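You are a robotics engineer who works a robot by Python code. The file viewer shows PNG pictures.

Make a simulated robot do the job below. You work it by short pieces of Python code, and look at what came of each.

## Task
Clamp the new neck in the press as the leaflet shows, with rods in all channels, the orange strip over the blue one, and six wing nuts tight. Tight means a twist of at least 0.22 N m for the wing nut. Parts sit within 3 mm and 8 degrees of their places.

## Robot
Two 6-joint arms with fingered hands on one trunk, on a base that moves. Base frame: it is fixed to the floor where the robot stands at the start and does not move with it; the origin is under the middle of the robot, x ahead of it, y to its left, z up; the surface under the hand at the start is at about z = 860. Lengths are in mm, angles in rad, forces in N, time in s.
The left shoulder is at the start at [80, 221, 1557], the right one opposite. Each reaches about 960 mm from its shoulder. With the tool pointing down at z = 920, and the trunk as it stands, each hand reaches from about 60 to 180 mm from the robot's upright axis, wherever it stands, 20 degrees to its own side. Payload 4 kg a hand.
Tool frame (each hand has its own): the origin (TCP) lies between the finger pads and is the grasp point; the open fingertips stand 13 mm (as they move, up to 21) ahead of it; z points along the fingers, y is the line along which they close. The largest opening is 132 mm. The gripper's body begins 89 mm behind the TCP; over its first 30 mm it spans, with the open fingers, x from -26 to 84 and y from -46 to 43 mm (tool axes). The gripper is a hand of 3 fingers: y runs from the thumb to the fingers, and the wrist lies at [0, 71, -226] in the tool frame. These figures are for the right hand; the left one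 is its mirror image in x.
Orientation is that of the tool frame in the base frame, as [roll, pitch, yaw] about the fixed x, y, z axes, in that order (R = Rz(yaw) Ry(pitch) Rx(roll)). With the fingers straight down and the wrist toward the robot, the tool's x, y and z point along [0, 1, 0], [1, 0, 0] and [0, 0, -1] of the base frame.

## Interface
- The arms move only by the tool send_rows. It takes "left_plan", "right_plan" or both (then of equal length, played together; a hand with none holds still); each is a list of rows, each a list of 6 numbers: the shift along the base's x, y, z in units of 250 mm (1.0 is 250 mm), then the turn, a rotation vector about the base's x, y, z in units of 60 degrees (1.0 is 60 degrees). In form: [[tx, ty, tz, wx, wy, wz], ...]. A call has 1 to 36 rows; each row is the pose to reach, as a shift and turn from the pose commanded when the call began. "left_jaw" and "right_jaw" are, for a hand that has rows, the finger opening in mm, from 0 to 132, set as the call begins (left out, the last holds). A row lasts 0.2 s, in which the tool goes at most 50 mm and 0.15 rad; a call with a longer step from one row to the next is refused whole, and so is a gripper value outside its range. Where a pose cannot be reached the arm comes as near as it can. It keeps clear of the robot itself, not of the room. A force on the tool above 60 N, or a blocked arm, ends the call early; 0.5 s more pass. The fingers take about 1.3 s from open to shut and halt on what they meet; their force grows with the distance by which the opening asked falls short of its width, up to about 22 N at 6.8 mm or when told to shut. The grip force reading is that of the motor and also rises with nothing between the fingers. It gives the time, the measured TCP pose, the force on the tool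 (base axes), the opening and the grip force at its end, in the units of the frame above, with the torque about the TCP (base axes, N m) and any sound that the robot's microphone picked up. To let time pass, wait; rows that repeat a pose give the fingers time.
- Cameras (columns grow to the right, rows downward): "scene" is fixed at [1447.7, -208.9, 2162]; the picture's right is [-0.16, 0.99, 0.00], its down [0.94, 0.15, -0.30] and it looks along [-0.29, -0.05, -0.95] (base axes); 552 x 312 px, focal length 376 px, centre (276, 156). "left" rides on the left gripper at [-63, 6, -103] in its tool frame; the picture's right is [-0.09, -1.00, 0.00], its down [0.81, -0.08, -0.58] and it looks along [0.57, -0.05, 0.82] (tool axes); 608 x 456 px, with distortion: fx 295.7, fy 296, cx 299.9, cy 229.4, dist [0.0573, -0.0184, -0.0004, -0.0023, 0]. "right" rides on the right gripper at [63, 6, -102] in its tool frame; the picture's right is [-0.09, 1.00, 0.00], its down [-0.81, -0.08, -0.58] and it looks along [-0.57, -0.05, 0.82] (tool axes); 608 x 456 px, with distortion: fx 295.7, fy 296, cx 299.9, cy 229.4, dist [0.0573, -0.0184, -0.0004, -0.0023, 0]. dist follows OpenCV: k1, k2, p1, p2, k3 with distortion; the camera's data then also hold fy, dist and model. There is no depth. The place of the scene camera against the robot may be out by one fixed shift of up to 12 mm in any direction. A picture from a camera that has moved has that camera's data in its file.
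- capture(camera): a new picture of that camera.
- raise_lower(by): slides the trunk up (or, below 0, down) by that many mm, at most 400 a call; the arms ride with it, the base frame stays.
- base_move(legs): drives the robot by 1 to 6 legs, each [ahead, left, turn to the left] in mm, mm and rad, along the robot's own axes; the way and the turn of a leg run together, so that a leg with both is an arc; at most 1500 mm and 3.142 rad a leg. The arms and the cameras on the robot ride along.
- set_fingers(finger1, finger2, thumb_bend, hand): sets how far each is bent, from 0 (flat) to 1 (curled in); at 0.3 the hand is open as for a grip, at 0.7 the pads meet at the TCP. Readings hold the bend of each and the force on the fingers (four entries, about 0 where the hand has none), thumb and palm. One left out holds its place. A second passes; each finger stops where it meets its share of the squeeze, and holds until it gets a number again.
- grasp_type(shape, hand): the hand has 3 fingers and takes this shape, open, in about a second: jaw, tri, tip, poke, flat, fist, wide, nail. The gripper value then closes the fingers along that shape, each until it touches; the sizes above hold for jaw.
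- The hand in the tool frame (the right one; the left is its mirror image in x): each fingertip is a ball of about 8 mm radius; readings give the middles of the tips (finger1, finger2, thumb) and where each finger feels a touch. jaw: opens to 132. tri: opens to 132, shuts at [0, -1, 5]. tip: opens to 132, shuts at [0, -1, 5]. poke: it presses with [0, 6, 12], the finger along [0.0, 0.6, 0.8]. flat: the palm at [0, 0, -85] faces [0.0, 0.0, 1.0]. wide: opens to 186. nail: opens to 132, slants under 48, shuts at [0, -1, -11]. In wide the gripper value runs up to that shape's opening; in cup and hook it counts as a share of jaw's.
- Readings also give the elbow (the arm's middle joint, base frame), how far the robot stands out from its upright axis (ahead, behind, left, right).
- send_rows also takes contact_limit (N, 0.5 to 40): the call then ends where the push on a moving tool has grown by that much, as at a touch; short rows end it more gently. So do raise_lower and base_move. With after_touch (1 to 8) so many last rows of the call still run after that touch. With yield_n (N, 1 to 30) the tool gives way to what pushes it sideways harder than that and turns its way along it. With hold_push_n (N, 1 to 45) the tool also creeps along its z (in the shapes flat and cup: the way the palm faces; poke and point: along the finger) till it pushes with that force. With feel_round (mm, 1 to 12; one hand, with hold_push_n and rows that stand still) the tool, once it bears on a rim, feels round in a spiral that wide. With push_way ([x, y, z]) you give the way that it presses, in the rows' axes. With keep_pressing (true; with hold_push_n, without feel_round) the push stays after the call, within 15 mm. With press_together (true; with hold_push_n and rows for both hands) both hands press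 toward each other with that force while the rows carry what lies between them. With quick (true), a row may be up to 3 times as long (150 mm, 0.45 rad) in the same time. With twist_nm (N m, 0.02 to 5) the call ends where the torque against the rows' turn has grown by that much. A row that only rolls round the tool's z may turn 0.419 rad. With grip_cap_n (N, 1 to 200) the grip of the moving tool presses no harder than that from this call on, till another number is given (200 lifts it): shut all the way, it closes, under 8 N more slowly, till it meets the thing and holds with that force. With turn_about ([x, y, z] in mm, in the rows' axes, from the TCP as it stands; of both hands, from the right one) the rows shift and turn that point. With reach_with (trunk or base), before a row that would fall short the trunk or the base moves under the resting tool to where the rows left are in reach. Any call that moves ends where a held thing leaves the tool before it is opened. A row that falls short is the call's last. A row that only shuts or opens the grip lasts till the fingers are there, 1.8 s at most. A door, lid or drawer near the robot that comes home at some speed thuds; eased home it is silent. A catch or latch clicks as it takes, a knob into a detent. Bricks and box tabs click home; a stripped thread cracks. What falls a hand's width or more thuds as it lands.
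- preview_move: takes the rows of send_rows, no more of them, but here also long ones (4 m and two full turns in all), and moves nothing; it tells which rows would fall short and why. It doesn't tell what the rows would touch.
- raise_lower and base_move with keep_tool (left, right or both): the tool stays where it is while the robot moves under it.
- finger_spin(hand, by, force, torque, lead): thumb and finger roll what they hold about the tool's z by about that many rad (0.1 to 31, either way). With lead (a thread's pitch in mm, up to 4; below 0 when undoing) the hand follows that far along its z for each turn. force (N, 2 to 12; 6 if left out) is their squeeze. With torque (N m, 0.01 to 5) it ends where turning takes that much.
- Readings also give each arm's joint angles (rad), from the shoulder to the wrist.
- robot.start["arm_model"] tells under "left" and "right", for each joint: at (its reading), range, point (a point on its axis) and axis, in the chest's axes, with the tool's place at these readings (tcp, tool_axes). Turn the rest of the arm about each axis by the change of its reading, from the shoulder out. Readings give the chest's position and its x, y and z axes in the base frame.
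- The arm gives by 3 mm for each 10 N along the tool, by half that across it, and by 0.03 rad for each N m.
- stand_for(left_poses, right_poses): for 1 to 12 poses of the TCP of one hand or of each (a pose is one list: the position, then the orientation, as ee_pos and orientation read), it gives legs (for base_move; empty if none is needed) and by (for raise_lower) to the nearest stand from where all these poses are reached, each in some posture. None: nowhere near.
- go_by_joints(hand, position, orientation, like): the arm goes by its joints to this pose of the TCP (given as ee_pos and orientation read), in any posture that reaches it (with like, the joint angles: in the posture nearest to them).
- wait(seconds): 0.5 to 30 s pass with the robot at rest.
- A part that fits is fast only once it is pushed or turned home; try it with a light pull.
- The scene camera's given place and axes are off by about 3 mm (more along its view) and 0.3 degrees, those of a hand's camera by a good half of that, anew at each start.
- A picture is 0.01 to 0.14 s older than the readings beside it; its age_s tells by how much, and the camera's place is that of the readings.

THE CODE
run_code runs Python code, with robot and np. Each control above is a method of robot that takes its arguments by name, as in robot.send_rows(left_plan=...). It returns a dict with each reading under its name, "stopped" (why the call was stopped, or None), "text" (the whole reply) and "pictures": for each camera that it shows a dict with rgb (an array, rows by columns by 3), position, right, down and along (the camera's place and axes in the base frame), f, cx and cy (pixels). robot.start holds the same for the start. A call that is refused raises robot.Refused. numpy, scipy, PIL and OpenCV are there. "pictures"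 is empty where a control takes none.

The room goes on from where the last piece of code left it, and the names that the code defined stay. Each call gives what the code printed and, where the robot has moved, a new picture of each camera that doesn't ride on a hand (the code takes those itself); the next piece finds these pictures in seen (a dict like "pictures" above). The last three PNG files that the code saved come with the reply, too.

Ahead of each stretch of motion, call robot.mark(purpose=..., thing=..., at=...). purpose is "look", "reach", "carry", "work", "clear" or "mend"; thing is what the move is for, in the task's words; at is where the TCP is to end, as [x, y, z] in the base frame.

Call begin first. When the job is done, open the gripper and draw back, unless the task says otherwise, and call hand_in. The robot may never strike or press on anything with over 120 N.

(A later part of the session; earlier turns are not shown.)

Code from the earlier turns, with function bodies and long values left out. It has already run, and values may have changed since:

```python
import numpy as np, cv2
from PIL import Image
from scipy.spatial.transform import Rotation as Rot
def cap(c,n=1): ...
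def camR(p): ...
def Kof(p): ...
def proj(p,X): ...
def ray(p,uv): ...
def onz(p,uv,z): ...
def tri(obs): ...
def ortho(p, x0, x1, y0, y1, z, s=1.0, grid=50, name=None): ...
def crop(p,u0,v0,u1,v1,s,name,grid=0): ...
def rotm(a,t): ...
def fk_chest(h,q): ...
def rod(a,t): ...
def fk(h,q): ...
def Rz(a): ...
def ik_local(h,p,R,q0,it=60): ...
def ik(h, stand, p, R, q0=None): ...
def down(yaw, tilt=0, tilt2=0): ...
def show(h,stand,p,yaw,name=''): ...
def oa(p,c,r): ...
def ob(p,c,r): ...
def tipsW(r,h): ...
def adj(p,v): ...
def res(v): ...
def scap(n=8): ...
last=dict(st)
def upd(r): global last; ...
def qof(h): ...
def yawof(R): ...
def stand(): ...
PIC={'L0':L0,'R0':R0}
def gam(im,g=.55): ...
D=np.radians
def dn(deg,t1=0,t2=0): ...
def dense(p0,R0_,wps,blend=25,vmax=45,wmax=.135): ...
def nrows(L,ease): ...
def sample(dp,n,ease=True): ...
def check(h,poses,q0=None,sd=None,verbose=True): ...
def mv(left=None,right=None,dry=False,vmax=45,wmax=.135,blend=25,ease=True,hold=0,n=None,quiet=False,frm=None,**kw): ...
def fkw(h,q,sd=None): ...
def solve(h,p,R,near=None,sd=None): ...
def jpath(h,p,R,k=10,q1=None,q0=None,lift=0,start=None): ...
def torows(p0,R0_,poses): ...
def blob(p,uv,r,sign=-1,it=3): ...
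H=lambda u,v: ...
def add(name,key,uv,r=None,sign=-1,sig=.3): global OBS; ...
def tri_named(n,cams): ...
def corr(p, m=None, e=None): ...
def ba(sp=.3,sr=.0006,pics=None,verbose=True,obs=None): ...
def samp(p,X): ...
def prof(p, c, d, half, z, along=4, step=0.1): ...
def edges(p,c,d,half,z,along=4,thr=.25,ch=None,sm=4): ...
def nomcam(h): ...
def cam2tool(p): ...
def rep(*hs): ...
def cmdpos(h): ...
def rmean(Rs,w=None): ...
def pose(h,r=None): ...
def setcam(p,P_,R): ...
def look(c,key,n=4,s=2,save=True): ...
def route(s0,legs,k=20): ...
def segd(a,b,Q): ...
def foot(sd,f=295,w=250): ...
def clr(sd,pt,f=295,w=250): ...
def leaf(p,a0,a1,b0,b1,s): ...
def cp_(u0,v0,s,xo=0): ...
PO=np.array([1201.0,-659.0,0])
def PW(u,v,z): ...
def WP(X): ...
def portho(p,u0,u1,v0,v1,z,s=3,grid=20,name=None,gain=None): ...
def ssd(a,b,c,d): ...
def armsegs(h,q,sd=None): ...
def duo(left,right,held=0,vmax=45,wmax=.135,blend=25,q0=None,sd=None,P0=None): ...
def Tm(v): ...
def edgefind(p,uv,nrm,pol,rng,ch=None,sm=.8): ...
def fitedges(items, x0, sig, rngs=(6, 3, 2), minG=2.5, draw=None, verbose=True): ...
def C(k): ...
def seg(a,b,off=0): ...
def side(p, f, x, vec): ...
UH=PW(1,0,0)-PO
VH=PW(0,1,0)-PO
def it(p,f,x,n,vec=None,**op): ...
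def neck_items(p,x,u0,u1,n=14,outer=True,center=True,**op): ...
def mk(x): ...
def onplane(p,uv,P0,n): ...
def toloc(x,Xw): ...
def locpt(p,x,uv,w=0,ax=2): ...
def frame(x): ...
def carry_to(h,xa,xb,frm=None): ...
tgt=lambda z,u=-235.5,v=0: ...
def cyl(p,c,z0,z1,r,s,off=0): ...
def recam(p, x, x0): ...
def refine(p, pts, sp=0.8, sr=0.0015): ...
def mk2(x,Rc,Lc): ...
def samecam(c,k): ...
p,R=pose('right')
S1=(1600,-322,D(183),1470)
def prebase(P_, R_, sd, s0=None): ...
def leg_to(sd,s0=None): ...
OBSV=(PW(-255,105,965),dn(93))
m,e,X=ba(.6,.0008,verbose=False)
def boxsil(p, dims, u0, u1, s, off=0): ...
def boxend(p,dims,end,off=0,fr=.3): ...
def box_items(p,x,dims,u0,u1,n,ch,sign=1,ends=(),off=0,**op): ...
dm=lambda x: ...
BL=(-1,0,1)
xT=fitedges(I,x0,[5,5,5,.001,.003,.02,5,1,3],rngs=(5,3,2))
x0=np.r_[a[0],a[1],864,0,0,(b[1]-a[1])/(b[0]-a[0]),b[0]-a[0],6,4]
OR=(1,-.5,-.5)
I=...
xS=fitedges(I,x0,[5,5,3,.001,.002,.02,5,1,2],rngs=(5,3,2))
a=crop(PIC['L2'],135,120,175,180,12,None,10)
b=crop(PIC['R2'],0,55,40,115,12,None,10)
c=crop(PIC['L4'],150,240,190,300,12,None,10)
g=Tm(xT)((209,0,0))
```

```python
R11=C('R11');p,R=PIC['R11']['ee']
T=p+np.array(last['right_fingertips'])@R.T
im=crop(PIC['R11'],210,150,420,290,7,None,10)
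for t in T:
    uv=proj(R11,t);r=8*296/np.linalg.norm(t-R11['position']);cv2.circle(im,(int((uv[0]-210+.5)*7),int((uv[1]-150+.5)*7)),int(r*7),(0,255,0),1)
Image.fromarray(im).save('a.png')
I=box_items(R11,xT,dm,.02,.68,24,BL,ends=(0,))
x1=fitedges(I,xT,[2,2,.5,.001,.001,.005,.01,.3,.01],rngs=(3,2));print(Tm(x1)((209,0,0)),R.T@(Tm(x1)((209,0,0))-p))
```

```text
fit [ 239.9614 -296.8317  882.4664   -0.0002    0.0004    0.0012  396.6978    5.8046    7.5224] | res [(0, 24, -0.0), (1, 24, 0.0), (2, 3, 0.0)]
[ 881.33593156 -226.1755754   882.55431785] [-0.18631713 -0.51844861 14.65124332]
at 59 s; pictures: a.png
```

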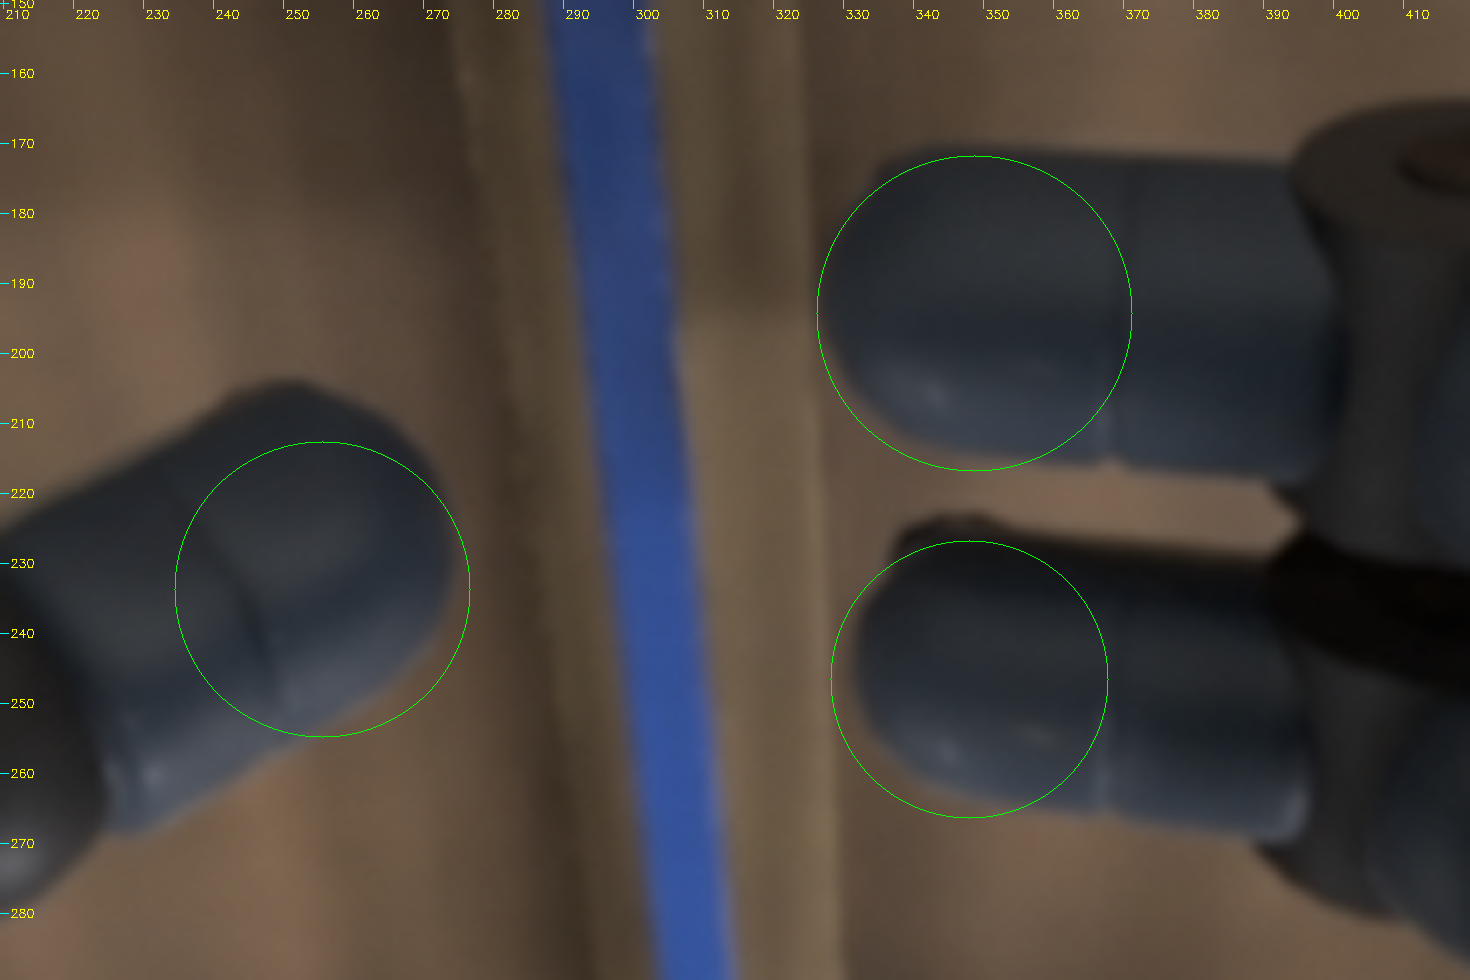

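```python
def fing(h):
    print('  tips',last[h+'_fingertips'],'ff',last[h+'_finger forces'],'touch',last.get(h+'_touch'))
_upd0=upd
def upd(r):
    global last
    for h in('left','right'):last=({k:v for k,v in last.items() if k!=h+'_touch'})
    return _upd0(r)
robot.mark(purpose='reach',thing='blue rod',at=[881.3,-225.8,872.5])
mv(right=[((881.3,-225.8,872.5),dn(3))],vmax=12,quiet=True)
p,R=pose('right');print(p)
mv(right=[(p,R)],n=1,right_jaw=0,grip_cap_n=8);fing('right')
p,R=pose('right')
robot.mark(purpose='carry',thing='blue rod',at=(p+[0,0,24]).tolist())
mv(right=[(p+[0,0,24],R)],vmax=8);fing('right')
look('right','R12');
```

```text
>> ["right joints allow a turn about the tool's z of: [1.047, 0.0]"]
[ 880.70980783 -226.3761002   873.03862908]
  plan right n 1 minmarg 0.09 maxdq 0.00 elbowz 1176 err 0.0 q end [-0.16  0.57  0.89 -0.15 -0.77 -2.91] elbow [1279. -153. 1176.]
  >> ["right joints allow a turn about the tool's z of: [1.047, 0.0]"]
t 61.8 stopped None | stand [1598.9   -320.4     -3.089 1471.9  ]
  right [ 880.7 -226.3  872.6] rd- [ 0.2  0.9 -0.6] yaw 3.03 z [-0.     0.005] F [-0.3, 1.1, -1.2] T [-0.03, 0.02, 0.0] w 1.9 g 7.9 q [-0.16  0.57  0.88 -0.15 -0.77 -2.91]
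  tips [[11.4, 9.2, -11.4], [-12.2, 9.1, -9.2], [0.6, -10.0, -11.5]] ff [2.9, 3.9, 0.0, 0.0, 6.3, 0.0] touch [[12.1, 3.2, -9.8], [-11.1, 2.8, -10.2], [-0.2, -2.9, -10.5]]
  plan right n 5 minmarg 0.07 maxdq 0.03 elbowz 1172 err 0.0 q end [-0.16  0.55  0.99 -0.14 -0.85 -2.93] elbow [1284. -152. 1172.]
  >> ["right joints allow a turn about the tool's z of: [1.222, 0.0]"]
t 63.5 stopped None | stand [1598.8   -320.4     -3.089 1471.9  ]
  right [ 881.4 -226.7  896.3] rd- [0.1 0.3 0.1] yaw 3.05 z [0.001 0.004] F [0.7, 0.1, -1.0] T [-0.01, -0.01, 0.02] w 0.2 g 8.1 q [-0.16  0.55  0.98 -0.14 -0.85 -2.93]
  tips [[11.8, 5.7, -12.8], [-12.1, 6.9, -9.6], [-0.2, -6.9, -13.2]] ff [0.1, 4.2, 0.0, 0.0, 4.2, 0.0] touch [None, [-8.7, 1.9, -3.7], [-4.9, -4.2, -3.7]]
at 63 s; pictures: scene, R12.png
```

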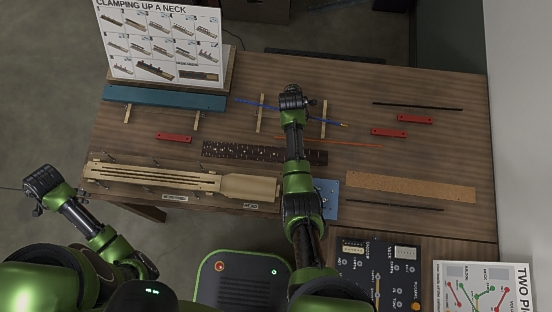

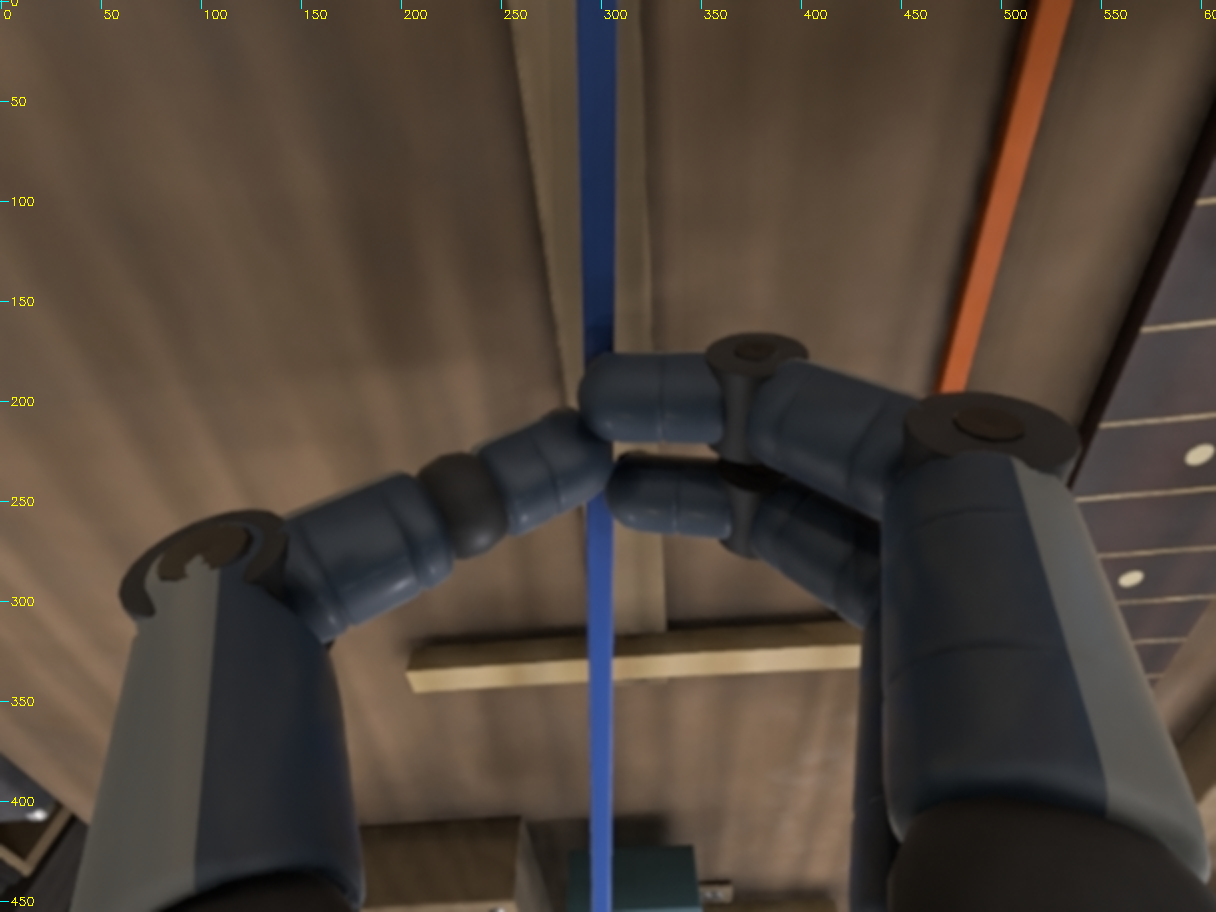

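```python
R12=C('R12');S2=corr(dict(cap('scene',8),hand='scene'))
p,R=pose('right')
g=WP(p);x0=np.r_[g[0]-209,g[1]-20,900,0,0,.09,398,6,8]
mk_=lambda uv:not(165<uv[1]<255)
I=box_items(R12,x0,dm,.05,.68,30,BL,mask=mk_)+box_items(S2,x0,dm,.02,.35,8,BL,ends=(0,))+box_items(S2,x0,dm,.75,.98,8,BL)
x1=fitedges(I,x0,[2,10,10,.001,.05,.05,.01,.1,.01],rngs=(12,8,4,2),draw='a.png');print(Tm(x1)([(0,0,0),(209,0,0),(428,0,0)]),R.T@(Tm(x1)((209,0,0))-p))
```

```text
fit [ 242.1411 -314.8049  926.2956    0.       -0.127     0.087   398.        5.8411    8.0003] | res [(0, 23, 0.0), (1, 23, 0.1), (2, 8, 0.3), (3, 8, -0.6), (4, 3, -0.1), (5, 8, 0.3), (6, 8, -0.5)]
[[ 873.95387329 -433.66639964  926.2956345 ]
 [ 881.1279968  -226.47419642  899.8206864 ]
 [ 888.64537981   -9.36849065  872.07899437]] [ 0.21576001 -0.26759049 -3.48241234]
at 63 s; pictures: none, as the robot has not moved
```

```python
p,R=pose('right')
robot.mark(purpose='mend',thing='blue rod',at=(p+[0,0,-17.5]).tolist())
mv(right=[(p+[0,0,-17.5],R)],vmax=7,quiet=True);fing('right')
p,R=pose('right')
mv(right=[(p,R)],n=1,right_jaw=22,quiet=True)
mv(right=[((881.3,-223,897),dn(-1.5))],vmax=10,quiet=True)
upd(robot.grasp_type(shape='jaw',hand='right'));rep('right')
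look('right','R13');R13=C('R13');S2=corr(dict(cap('scene',8),hand='scene'))
x0=np.r_[x1[0]-1,x1[1],882.5,0,0,x1[5],398,6,8]
I=box_items(R13,x0,dm,.02,.68,30,BL,ends=(0,))+box_items(S2,x0,dm,.02,.35,8,BL)+box_items(S2,x0,dm,.75,.98,8,BL)
x1=fitedges(I,x0,[5,10,.5,.001,.002,.05,.01,.1,.01],rngs=(12,8,4,2));print(Tm(x1)([(0,0,0),(209,0,0),(428,0,0)]))
```

```text
>> ["right joints allow a turn about the tool's z of: [1.047, 0.0]"]
  tips [[11.8, 5.7, -12.8], [-12.1, 6.9, -9.6], [-0.2, -6.9, -13.2]] ff [0.0, 3.8, 0.1, 0.0, 4.1, 0.0] touch [None, [-6.6, 2.2, -2.2], [-4.4, -3.0, -4.5]]
  >> ["right joints allow a turn about the tool's z of: [1.047, 0.0]"]
  >> ["right joints allow a turn about the tool's z of: [1.222, 0.0]"]
t 68.4 stopped None | stand [1599.    -320.4     -3.089 1471.9  ]
  right [ 880.8 -223.1  898. ] rd- [-0.  -0.2  0.1] yaw -1.50 z [-0.     0.001] F [-0.3, 0.2, 0.1] T [0.01, 0.01, 0.02] w 130.4 g 0.0 q [-0.16  0.55  0.99 -0.2  -0.86 -2.82]
  fit [ 241.7959 -316.2029  882.3569   -0.0001   -0.0004    0.0914  398.        5.9038    8.0003] | res [(0, 30, -0.0), (1, 30, -0.0), (2, 3, -0.0), (3, 8, 0.4), (4, 8, -0.5), (5, 8, 0.4), (6, 8, -0.5)]
[[ 872.57579619 -434.08429797  882.35694275]
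 [ 880.73839011 -225.24377577  882.26557532]
 [ 889.29153877   -6.41088408  882.16983625]]
at 68 s; pictures: scene, R13.png
```

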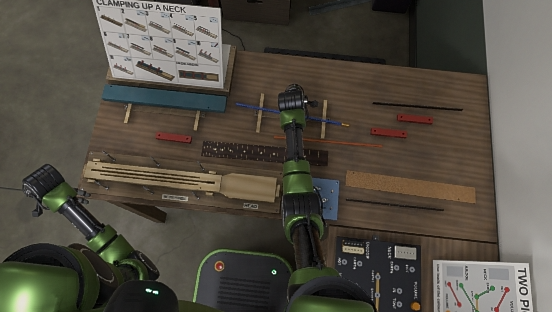

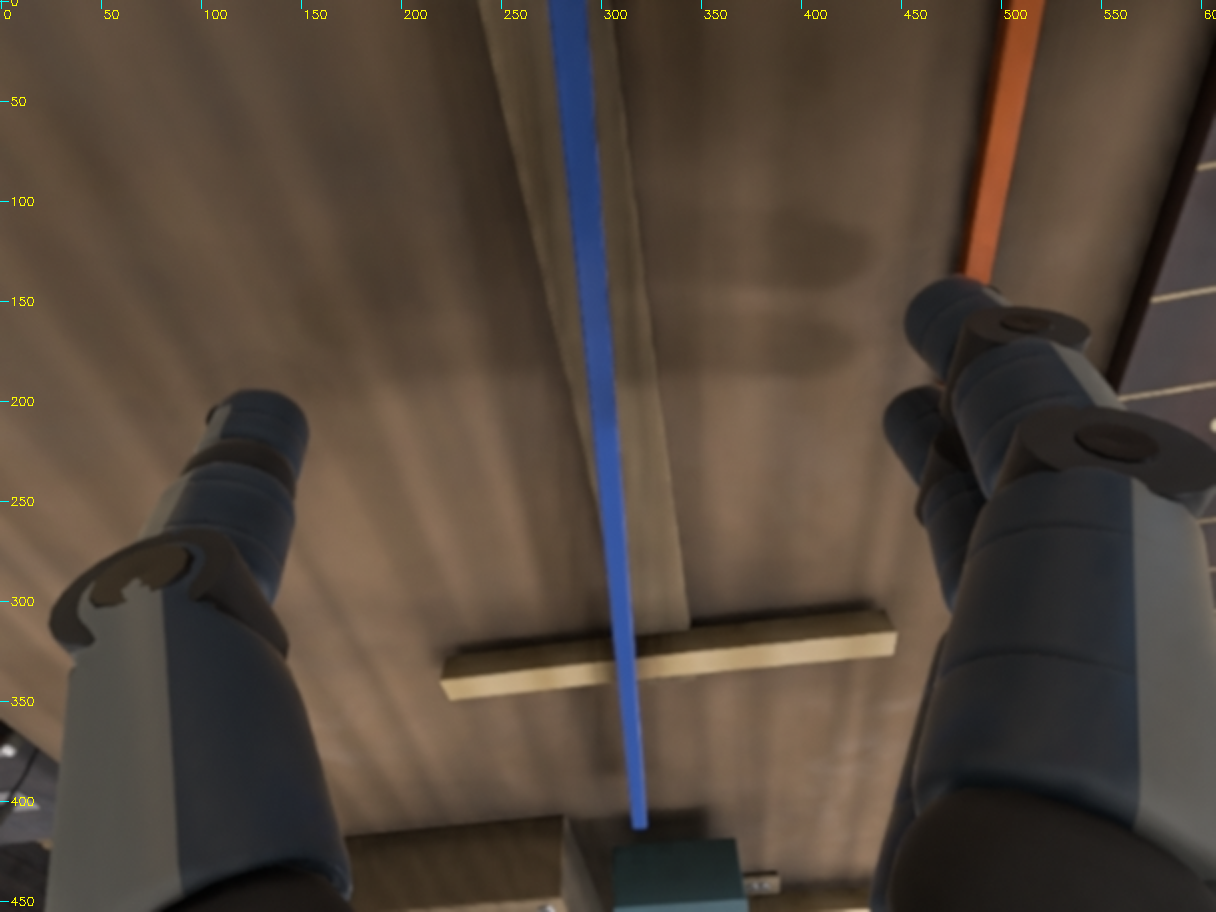

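```python
g=Tm(x1)((215,0,0))
robot.mark(purpose='mend',thing='blue rod',at=[g[0],g[1],883])
mv(right=[((g[0],g[1],883),dn(-2.24))],vmax=4,right_jaw=18,quiet=True,grip_cap_n=14)
p,R=pose('right');print(p);fing('right')
mv(right=[(p,R)],n=1,right_jaw=0,grip_cap_n=14);fing('right')
p,R=pose('right')
robot.mark(purpose='carry',thing='blue rod',at=(p+[0,0,20]).tolist())
mv(right=[(p+[0,0,20],R)],vmax=8);fing('right')
look('right','R14');
```

```text
>> ["right joints allow a turn about the tool's z of: [1.047, 0.0]"]
[ 881.07482335 -218.8125919   882.00315605]
  tips [[12.1, 21.9, 5.5], [-13.0, 20.3, 5.5], [-0.6, -19.6, 4.1]] ff [0.0, 0.0, 0.0, 0.1, 0.0, 0.1] touch None
  plan right n 1 minmarg 0.19 maxdq 0.00 elbowz 1174 err 0.0 q end [-0.16  0.56  0.93 -0.21 -0.82 -2.81] elbow [1282. -152. 1174.]
  >> ["right joints allow a turn about the tool's z of: [1.047, 0.0]"]
t 72.2 stopped None | stand [1598.8   -320.4     -3.089 1471.9  ]
  right [ 881.  -218.9  881.8] rd- [-0.2 -0.  -0.3] yaw -1.97 z [0.002 0.001] F [-0.3, -0.8, 0.3] T [0.03, -0.03, -0.07] w 3.9 g 13.7 q [-0.16  0.56  0.93 -0.21 -0.82 -2.81]
  tips [[12.0, 9.4, 5.6], [-11.8, 10.1, 5.1], [0.1, -8.1, 3.3]] ff [6.4, 6.3, 0.0, 0.1, 12.7, 0.0] touch [[11.2, 3.3, 4.6], [-12.5, 4.1, 3.8], [0.1, -2.1, 3.6]]
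  plan right n 5 minmarg 0.18 maxdq 0.02 elbowz 1171 err 0.0 q end [-0.16  0.55  1.01 -0.2  -0.88 -2.83] elbow [1285. -151. 1171.]
  >> ["right joints allow a turn about the tool's z of: [1.222, 0.0]"]
t 73.6 stopped None | stand [1598.8   -320.4     -3.089 1471.9  ]
  right [ 881.7 -218.4  902. ] rd- [-0.9 -0.6  0. ] yaw -1.95 z [0.002 0.001] F [1.1, -0.3, -1.3] T [-0.04, 0.0, 0.01] w 3.9 g 14.0 q [-0.16  0.55  1.01 -0.2  -0.88 -2.83]
  tips [[12.0, 9.4, 5.6], [-11.8, 10.1, 5.1], [0.1, -8.1, 3.3]] ff [6.6, 6.2, 0.1, 0.0, 12.8, 0.1] touch [[10.5, 4.9, 4.7], [-12.5, 4.3, 4.3], [0.3, -2.0, 3.8]]
at 74 s; pictures: scene, R14.png
```

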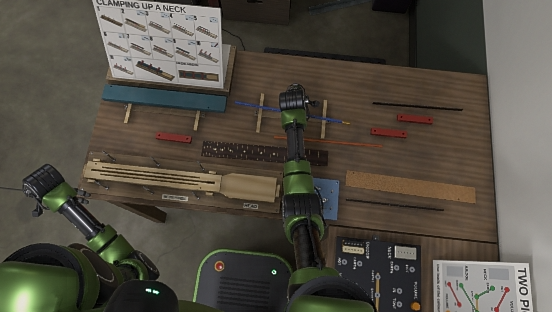

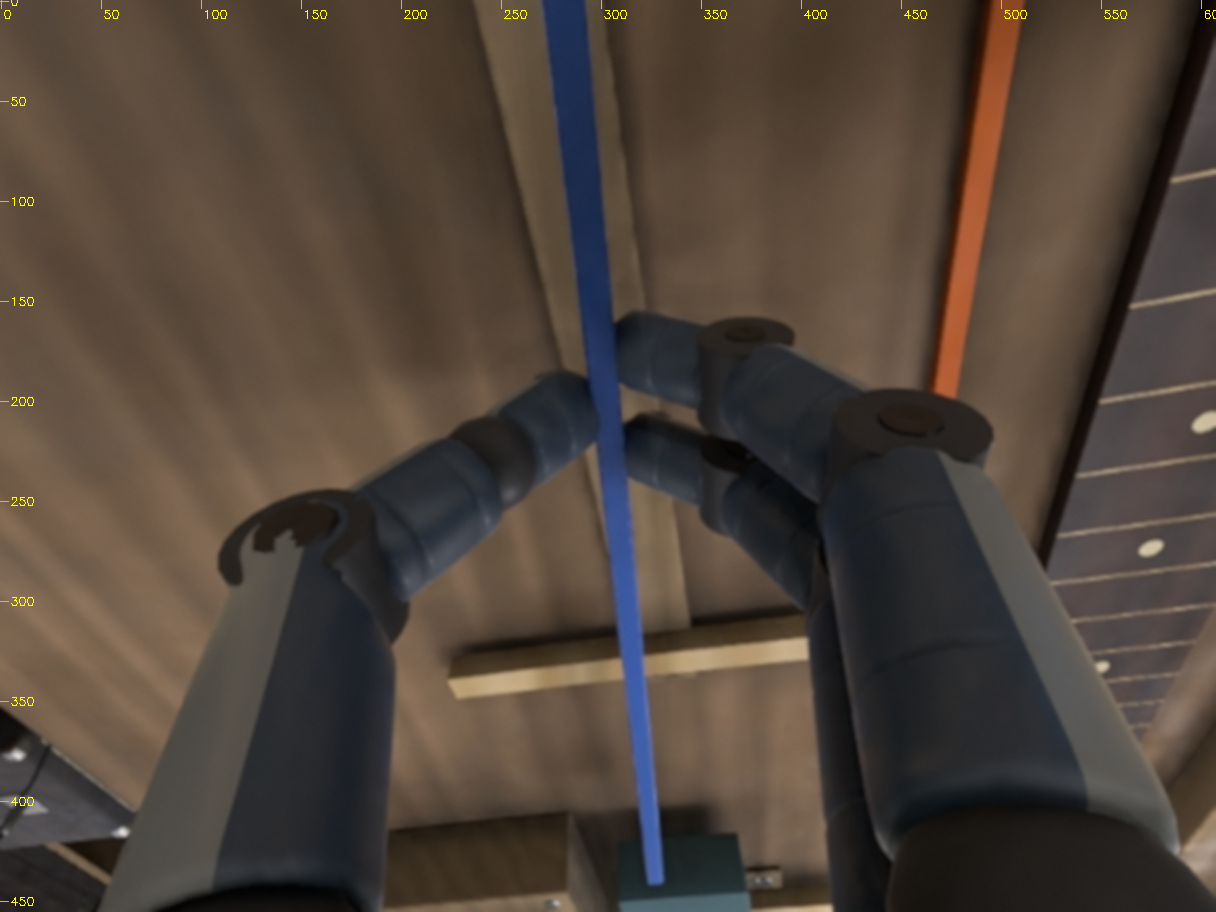

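```python
def intool(k,uv,xt):
    p=C(k);e,R=PIC[k]['ee'];Xw=onplane(p,uv,e+R[:,0]*xt,R[:,0]);return (R.T@(Xw-e)).round(1)
for k,pts in [('R14',[('DIP',(746,334),21),('PIP',(911,420),23),('PIPout',(993,430),23),('f out',(1060,590),20),('f out2',(1170,820),20),('tDIP',(490,460),8),('tIP',(292,525),11),('tIPout',(219,565),11),('t out',(150,760),5)]),
              ('R12',[('DIP',(756,350),21),('PIP',(990,424),23),('PIPout',(1080,435),23),('tIP',(205,548),11),('tIPout',(120,590),11)]),
              ('R9',[('DIP',(886,330),21),('PIP',(1061,434),23),('PIPout',(1158,452),23),('tIP',(150,563),11),('tIPout',(72,605),11)]),
              ('R13',[('DIP',(1026,323),21),('PIP',(1116,442),23),('PIPout',(1215,460),23),('tIP',(145,580),11),('tIPout',(50,620),11)])]:
    print(k,[(n,intool(k,H(*uv),xt)[1:].tolist()) for n,uv,xt in pts])
```

```text
R14 [('DIP', [25.7, -11.2]), ('PIP', [38.0, -43.2]), ('PIPout', [45.3, -46.4]), ('f out', [41.1, -66.4]), ('f out2', [36.4, -84.3]), ('tDIP', [-17.4, -22.8]), ('tIP', [-41.7, -39.5]), ('tIPout', [-48.1, -46.4]), ('t out', [-46.0, -68.4])]
R12 [('DIP', [26.1, -17.4]), ('PIP', [45.6, -45.2]), ('PIPout', [52.8, -48.6]), ('tIP', [-51.8, -42.9]), ('tIPout', [-58.6, -49.6])]
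R9 [('DIP', [46.5, -14.5]), ('PIP', [51.2, -48.1]), ('PIPout', [57.6, -52.4]), ('tIP', [-57.8, -45.1]), ('tIPout', [-63.1, -51.5])]
R13 [('DIP', [65.8, -16.6]), ('PIP', [55.2, -50.2]), ('PIPout', [61.3, -54.2]), ('tIP', [-56.5, -48.2]), ('tIPout', [-64.1, -53.7])]
at 74 s; pictures: none, as the robot has not moved
```

```python
p,R=pose('right')
robot.mark(purpose='mend',thing='blue rod',at=(p+R[:,0]*38+[0,0,-20]).tolist())
mv(right=[(p+[0,0,-20],R)],vmax=10,quiet=True)
p,R=pose('right');print(p)
mv(right=[(p,R)],n=1,right_jaw=16,quiet=True)
q=p+R[:,0]*38;q[2]=882.3
mv(right=[(q,R)],vmax=20,quiet=True)
p,R=pose('right');print(p)
mv(right=[(p,R)],n=1,right_jaw=0,grip_cap_n=18,quiet=True);fing('right')
p,R=pose('right')
robot.mark(purpose='carry',thing='blue rod',at=(p+[0,-10,30]).tolist())
mv(right=[(p+[0,0,15],R),(p+[0,-10,30],R)],vmax=9,blend=4);fing('right')
look('right','R15');
```

```text
>> ["right joints allow a turn about the tool's z of: [1.047, 0.0]"]
[ 880.77477737 -218.54069029  882.93048644]
  >> ["right joints allow a turn about the tool's z of: [1.047, 0.0]"]
  >> ["right joints allow a turn about the tool's z of: [1.222, 0.0]"]
[ 882.3712098  -181.08839957  881.4297022 ]
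  >> ["right joints allow a turn about the tool's z of: [1.222, 0.0]"]
  tips [[12.3, 8.5, 4.7], [-11.8, 10.0, 5.5], [-0.1, -7.8, 3.4]] ff [8.8, 8.4, 0.1, 0.0, 17.2, 0.1] touch [[10.4, 4.7, 5.8], [-11.5, 4.0, 4.4], [-0.2, -1.6, 3.8]]
  plan right n 6 minmarg 0.10 maxdq 0.03 elbowz 1166 err 0.0 q end [-0.11  0.52  1.08 -0.16 -0.92 -2.9 ] elbow [1291. -139. 1166.]
  >> ["right joints allow a turn about the tool's z of: [1.396, 0.0]"]
t 80.8 stopped None | stand [1599.2   -320.3     -3.089 1472.8  ]
  right [ 883.  -190.6  912. ] rd- [ 0.2 -0.6  0.7] yaw -1.99 z [0.002 0.002] F [-0.2, 0.0, -1.5] T [0.06, 0.03, -0.02] w 2.3 g 18.1 q [-0.11  0.52  1.08 -0.16 -0.92 -2.9 ]
  tips [[12.3, 8.5, 4.7], [-12.7, 9.6, 5.2], [-0.1, -7.8, 3.4]] ff [8.9, 8.9, 0.1, 0.1, 17.8, 0.0] touch [[10.3, 4.2, 5.0], [-11.8, 4.3, 5.4], [0.2, -1.9, 3.7]]
at 81 s; pictures: scene, R15.png
```

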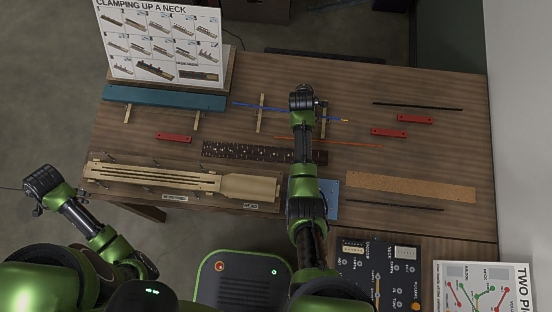

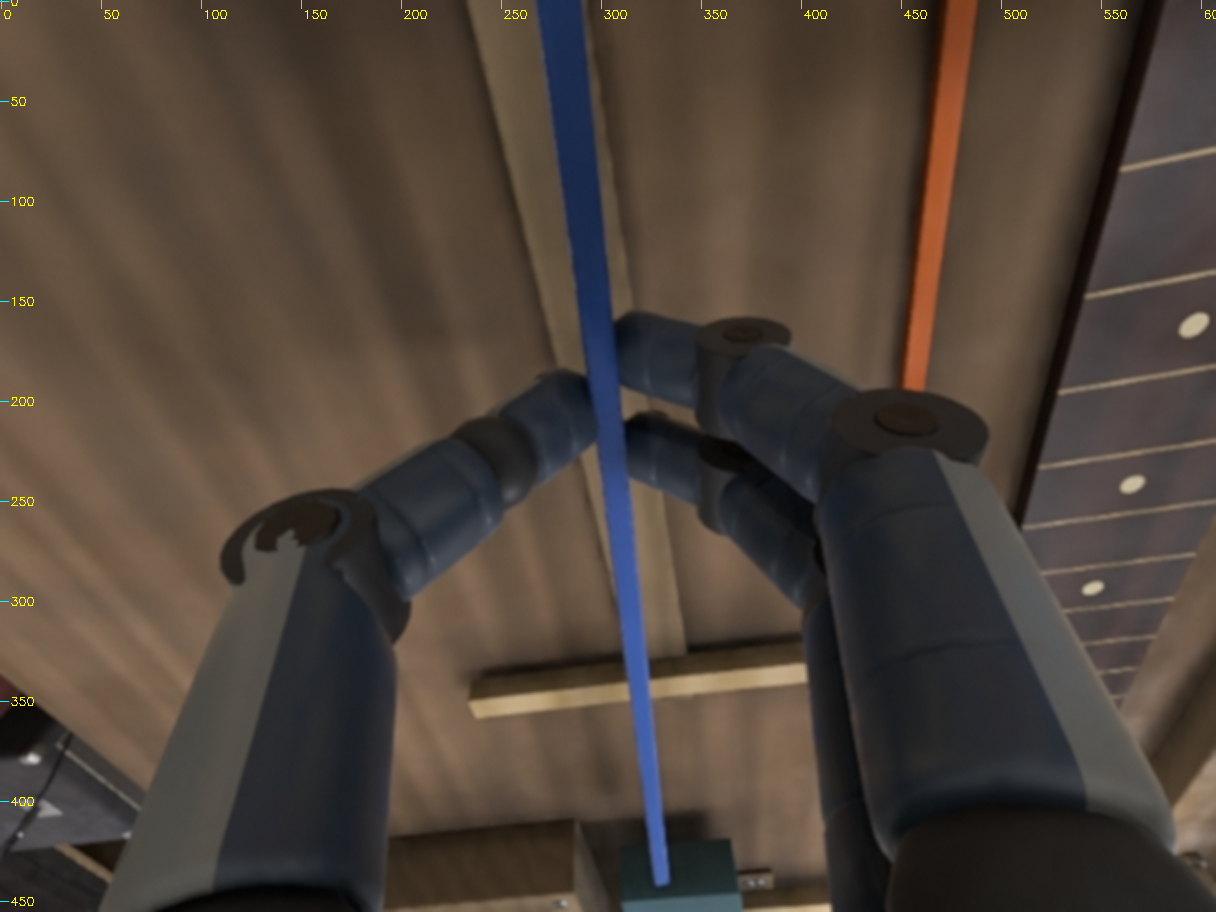

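```python
def rodfit(k,gu,dims,ch,sign=1,extra=None,x0=None,ztop=None,end=True,draw=None,sig=None,pitch=0,rngs=(12,8,4,2),cam=None,yaw=0):
    # rod held at gu from its heel end; parameters are taken at the grip: x = (u,v,z,roll,pitch,yaw) of the top face there
    Rc=cam or C(k);p,R=PIC[k]['ee'];L,w,hh=dims
    g=WP(p+R[:,2]*(ztop if ztop is not None else 0));d=WP(PO+R[:,0])
    x0=np.r_[g,0,d[2]+pitch,d[1]/d[0]+yaw,w] if x0 is None else x0
    def full(x): return np.r_[WP(Tm(x)((-gu,0,0))),x[3:6],L,x[6],hh]
    wrap=lambda I:[(i[0],(lambda x,f=i[1]:f(full(x))))+tuple(i[2:]) for i in I]
    mk_=lambda uv:not(150<uv[1]<250)
    xf=full(x0);I=box_items(Rc,xf,dm,.01,min(.99,(gu+62)/L),36,ch,sign,ends=(0,) if end else (),mask=mk_)
    if extra:I+=extra(xf)
    x=fitedges(wrap(I),x0,sig or [1,3,1,.001,.08,.05,.15],rngs=rngs,draw=draw)
    xf=full(x);print('  heel',xf[:3].round(1),'grip',x[:3].round(1),'head',WP(Tm(xf)((L,0,0))).round(1),'pitch %.4f yaw %.4f'%(x[4],x[5]))
    return x,xf
x,xf=rodfit('R15',253,(400,6,8.5),BL,ztop=-.5,pitch=.05,yaw=-.02)
```

```text
fit [ 484.5335 -291.687   911.5227   -0.        0.041     0.0734    5.8852] | res [(0, 30, -0.0), (1, 30, -0.0), (2, 3, 0.0)]
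  heel [ 232.4 -310.2  901.2] grip [ 484.5 -291.7  911.5] head [ 631.  -280.9  917.5] pitch 0.0410 yaw 0.0734
at 81 s; pictures: none, as the robot has not moved
```

```python
def rodpose(gu,uheel,v,zgrip,pitch,yaw=0):
    # full pose (heel end) with the top face at the grip at height zgrip
    return np.array([uheel,v,zgrip-gu*np.sin(pitch),0,pitch,yaw])
w_hi=carry_to('right',xf,rodpose(253,-205,0,1025,.041));w_lo=carry_to('right',xf,rodpose(253,-209,0,940,.055))
print(w_lo[0],WP(w_lo[0]))
wr=[((900,-215,965),dn(-1)),((1040,-410,1035),dn(1)),w_hi,w_lo]
duo(None,wr,held=0)
robot.mark(purpose='carry',thing='blue rod',at=w_lo[0].tolist())
mv(right=wr,vmax=40,blend=18);fing('right')
look('right','R16');look('left','L9');
```

```text
[1197.3949772  -615.78738561  940.51811369] [ 43.34206532  -1.33850874 940.51811369]
  arms clearance (60, 15, 'fore', 'wr')
  plan right n 18 minmarg 0.11 maxdq 0.13 elbowz 1139 err 0.0 q end [-1.08  0.53  1.15 -0.63 -1.37 -2.02] elbow [1413. -305. 1168.]
  >> ["right joints allow a turn about the tool's z of: [1.222, -0.873]"]
t 85.1 stopped None | stand [1601.5   -321.5     -3.089 1472.6  ]
  right [1198.3 -616.6  940.4] rd- [-0.5 -0.4  0.1] yaw 1.84 z [-0.004  0.011] F [0.3, -0.5, -1.1] T [0.03, 0.02, -0.03] w 2.8 g 17.9 q [-1.08  0.52  1.16 -0.63 -1.37 -2.01]
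  tips [[12.7, 7.8, 4.4], [-11.4, 8.6, 3.9], [-0.1, -7.8, 3.4]] ff [9.0, 8.9, 0.1, 0.0, 17.9, 0.0] touch [[10.6, 3.5, 3.9], [-11.5, 4.2, 4.7], [-0.5, -3.3, 3.3]]
at 85 s; pictures: scene, R16.png, L9.png
```

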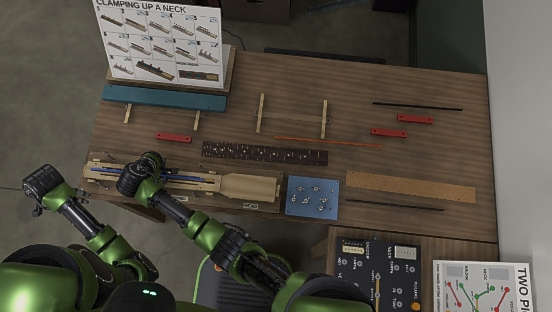

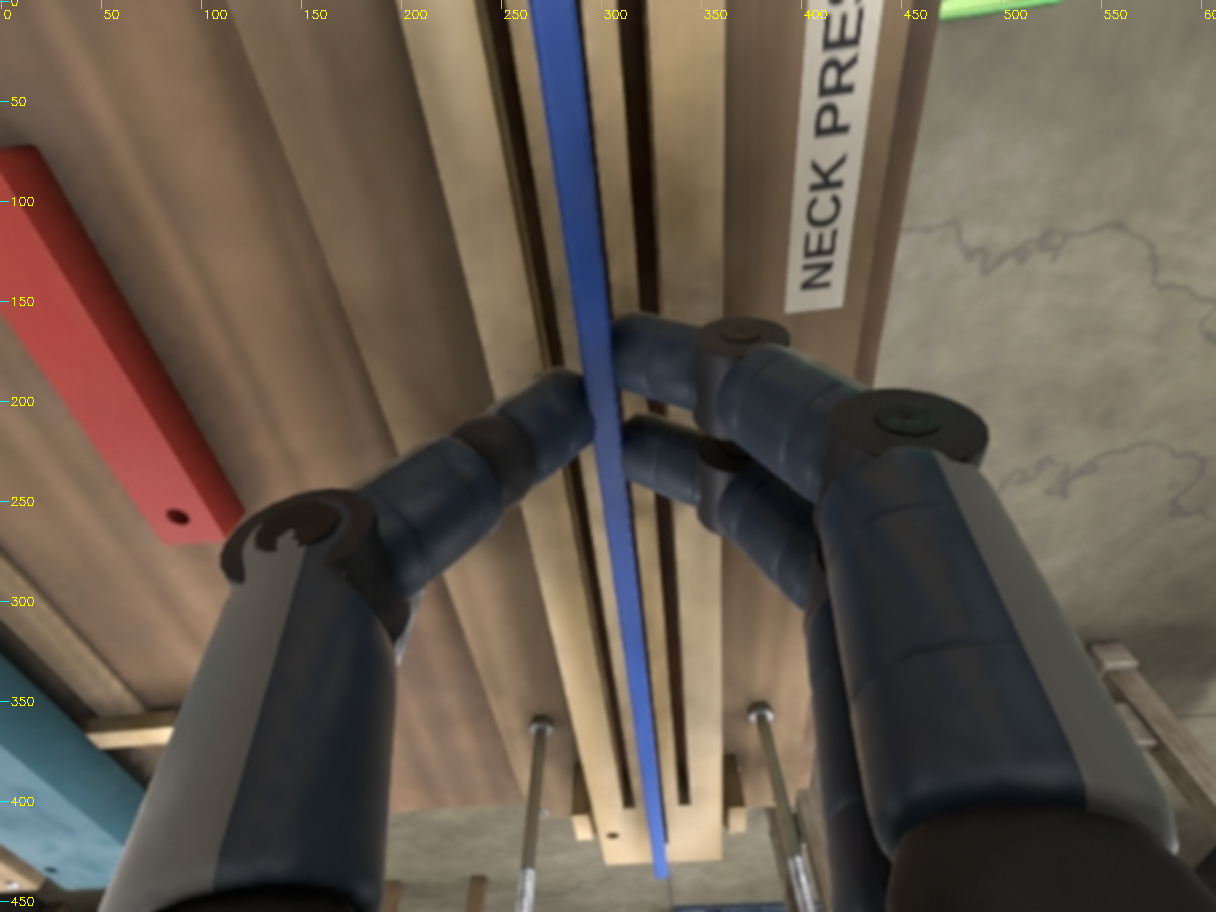

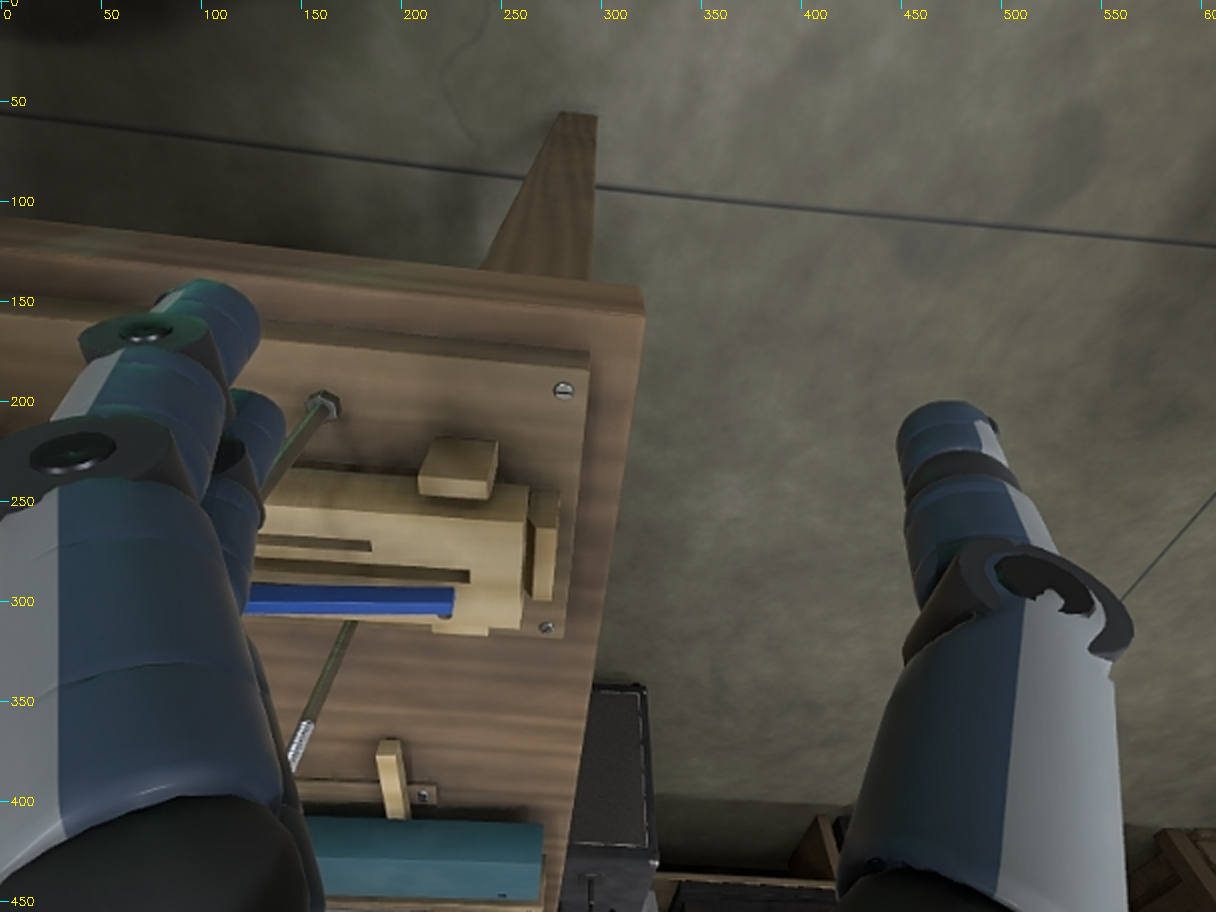

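```python
x0=np.array([-235.3,0,909,0,0,0])
def neckR(p,x,u0=0,u1=390,mask=None,sides=True,n=24):
    mk_=mask or (lambda uv:not(150<uv[1]<275))
    I=[it(p,seg((max(u0,36),s*29,0),(u1,s*29,0)),x,n,-s*VH,mask=mk_) for s in(1,-1)]
    if sides:
        for v,s in[(15.1,1),(9.9,-1),(-9.9,1),(-15.1,-1)]:I.append(it(p,seg((max(u0,58),v,0),(min(u1,390),v,0)),x,n,s*VH,mask=mk_))
    return I
def neckL(p,x,vs=((15.1,1),(9.9,-1),(3.4,1),(-3.4,-1)),mask=lambda uv:uv[0]>138):
    I=[it(p,seg((2,29,0),(90,29,0)),x,14,-VH,mask=mask),it(p,seg((0,-18,0),(0,18,0)),x,8,UH),it(p,seg((2,-29,0),(11,-29,0)),x,3,VH)]
    for v,s in vs:I.append(it(p,seg((24 if abs(v)<5 else 58,v,0),(90,v,0)),x,10,s*VH,mask=mask))
    return I
R16=C('R16');L9=samecam(C('L8'),'L9');L8=C('L8')
xa=fitedges(neckR(R16,x0,u1=330)+neckL(L8,x0),x0,[1,1,2,.004,.002,.002],rngs=(4,2))
print('L8 chan end',locpt(L8,xa,H(470.5,575.5)).round(1),'side',locpt(L8,xa,H(372.5,546)).round(1),'hole',locpt(L8,xa,blob(PIC['L8'],H(445,614),4)).round(1))
XN=np.array([-235.3,0,909,0,0,0.])
def camR_neck(k,u1=330,**kw):
    p=C(k);I=neckR(p,XN,u1=u1,**kw);c=WP(p['position'])
    # vary the camera, not the neck
    def camfit(p,I,sp=(.8,.8,.8),sr=.0015):
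        pass
    return p
def lock(p,mkitems,sp=.8,sr=.0015,rngs=(4,2),X0=None,verbose=True,draw=None):
    # move the camera so that the fixed model (at X0) fits; priors act at the camera
    X0=XN if X0 is None else X0
    I=mkitems(p,X0);c=p['position']
    def wrap(f):
        A_,B_=f(X0)
        return lambda x:tuple(c+Rot.from_rotvec(-x[3:]).apply(np.array([A_,B_])-c-x[:3]))
    x=fitedges([(i[0],wrap(i[1]))+tuple(i[2:]) for i in I],np.zeros(6),[sp]*3+[sr]*3,rngs=rngs,verbose=verbose,draw=draw)
    return adj(p,x)
Rl=lock(R16,lambda p,x:neckR(p,x,u1=330));Ll=lock(L9,lambda p,x:neckL(p,x))
def leftrod(Lc,ch=BL,sign=1,f1=.12): return lambda xf:box_items(Lc,xf,dm,.005,f1,12,ch,sign,ends=(0,),mask=lambda uv:uv[0]>135)
x,xf=rodfit('R16',253,(400,6,8.5),BL,ztop=-.5,pitch=.045,yaw=-.02,cam=Rl,extra=leftrod(Ll),draw='a.png')
```

```text
fit [-236.0082   -0.1439  910.767     0.0098   -0.0067   -0.0001] | res [(0, 17, -0.2), (1, 18, 0.3), (2, 17, -0.4), (3, 17, 0.0), (4, 17, 0.1), (5, 17, 0.2), (6, 13, 0.1), (7, 8, 0.1), (8, 3, 0.2), (9, 9, 0.1), (10, 9, -0.4), (11, 10, 0.1), (12, 10, -0.4)]
L8 chan end [19.8  0.1  0. ] side [54.5 12.1 -0. ] hole [ 30.5 -22.8   0. ]
  fit [0.1655 0.0083 0.3609 0.0004 0.0002 0.0001] | res [(0, 17, 0.1), (1, 18, 0.0), (2, 17, -0.3), (3, 17, 0.1), (4, 17, 0.0), (5, 17, 0.0)]
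  fit [ 0.93    0.1956 -0.9039 -0.0001 -0.0007 -0.0002] | res [(0, 13, -0.1), (1, 8, -0.1), (2, 3, 0.2), (3, 9, 0.2), (4, 9, -0.2), (5, 10, 0.2), (6, 10, -0.3)]
  fit [ 40.5002   0.5755 942.2845   0.0001   0.0691   0.0044   5.7586] | res [(0, 30, 0.1), (1, 31, 0.0), (2, 3, -0.8), (3, 12, -0.6), (4, 12, 0.2), (5, 3, 0.1)]
  heel [-211.9   -0.5  924.8] grip [ 40.5   0.6 942.3] head [187.1   1.2 952.4] pitch 0.0691 yaw 0.0044
at 85 s; pictures: none, as the robot has not moved
```

```python
L5c=C('L5')
for z in(887,888,889,890):
    print(z,[ (e_[0],e_[1]) for e_ in edges(L5c,PW(-185,0,0)[:2],VH[:2],36,z,along=4,thr=.15)])
for z in(909,910,911):
    print(z,[ (e_[0],e_[1]) for e_ in edges(C('L8'),PW(-175,0,0)[:2],VH[:2],60,z,along=3,thr=.1)])
a=gam(crop(PIC['L8'],130,212,290,322,10,None,10),.7);Image.fromarray(a).save('a.png')
```

```text
887 [(-26.5, 10), (24.8, -22), (30.0, 11), (33.6, 5)]
888 [(-25.6, 10), (25.4, -22), (30.6, 12), (34.2, 5)]
889 [(-24.7, 10), (26.1, -22), (31.2, 12), (34.8, 5)]
890 [(-23.8, 10), (26.8, -22), (31.9, 12), (35.2, 4)]
909 [(-30.7, 45), (-19.2, 9), (-17.4, -53), (-13.4, -10), (-11.6, 53), (-9.5, -8), (-5.4, -58), (1.9, 72), (3.4, -8), (8.1, -64), (11.7, -8), (13.5, 67), (27.4, -39), (44.2, -25), (47.7, 15)]
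910 [(-31.3, -7), (-29.5, 47), (-18.1, 9), (-16.3, -52), (-12.3, -9), (-10.4, 52), (-8.5, -9), (-4.3, -58), (2.9, 73), (4.4, -8), (9.0, -64), (12.7, -8), (14.5, 67), (28.3, -38), (45.0, -25), (48.5, 15)]
911 [(-30.0, -9), (-28.2, 49), (-16.9, 9), (-15.1, -51), (-11.2, -9), (-9.3, 51), (-7.4, -9), (-3.2, -57), (3.9, 74), (5.5, -8), (10.0, -63), (13.7, -7), (15.5, 67), (29.1, -38), (45.8, -25), (49.2, 15)]
at 85 s; pictures: a.png
```

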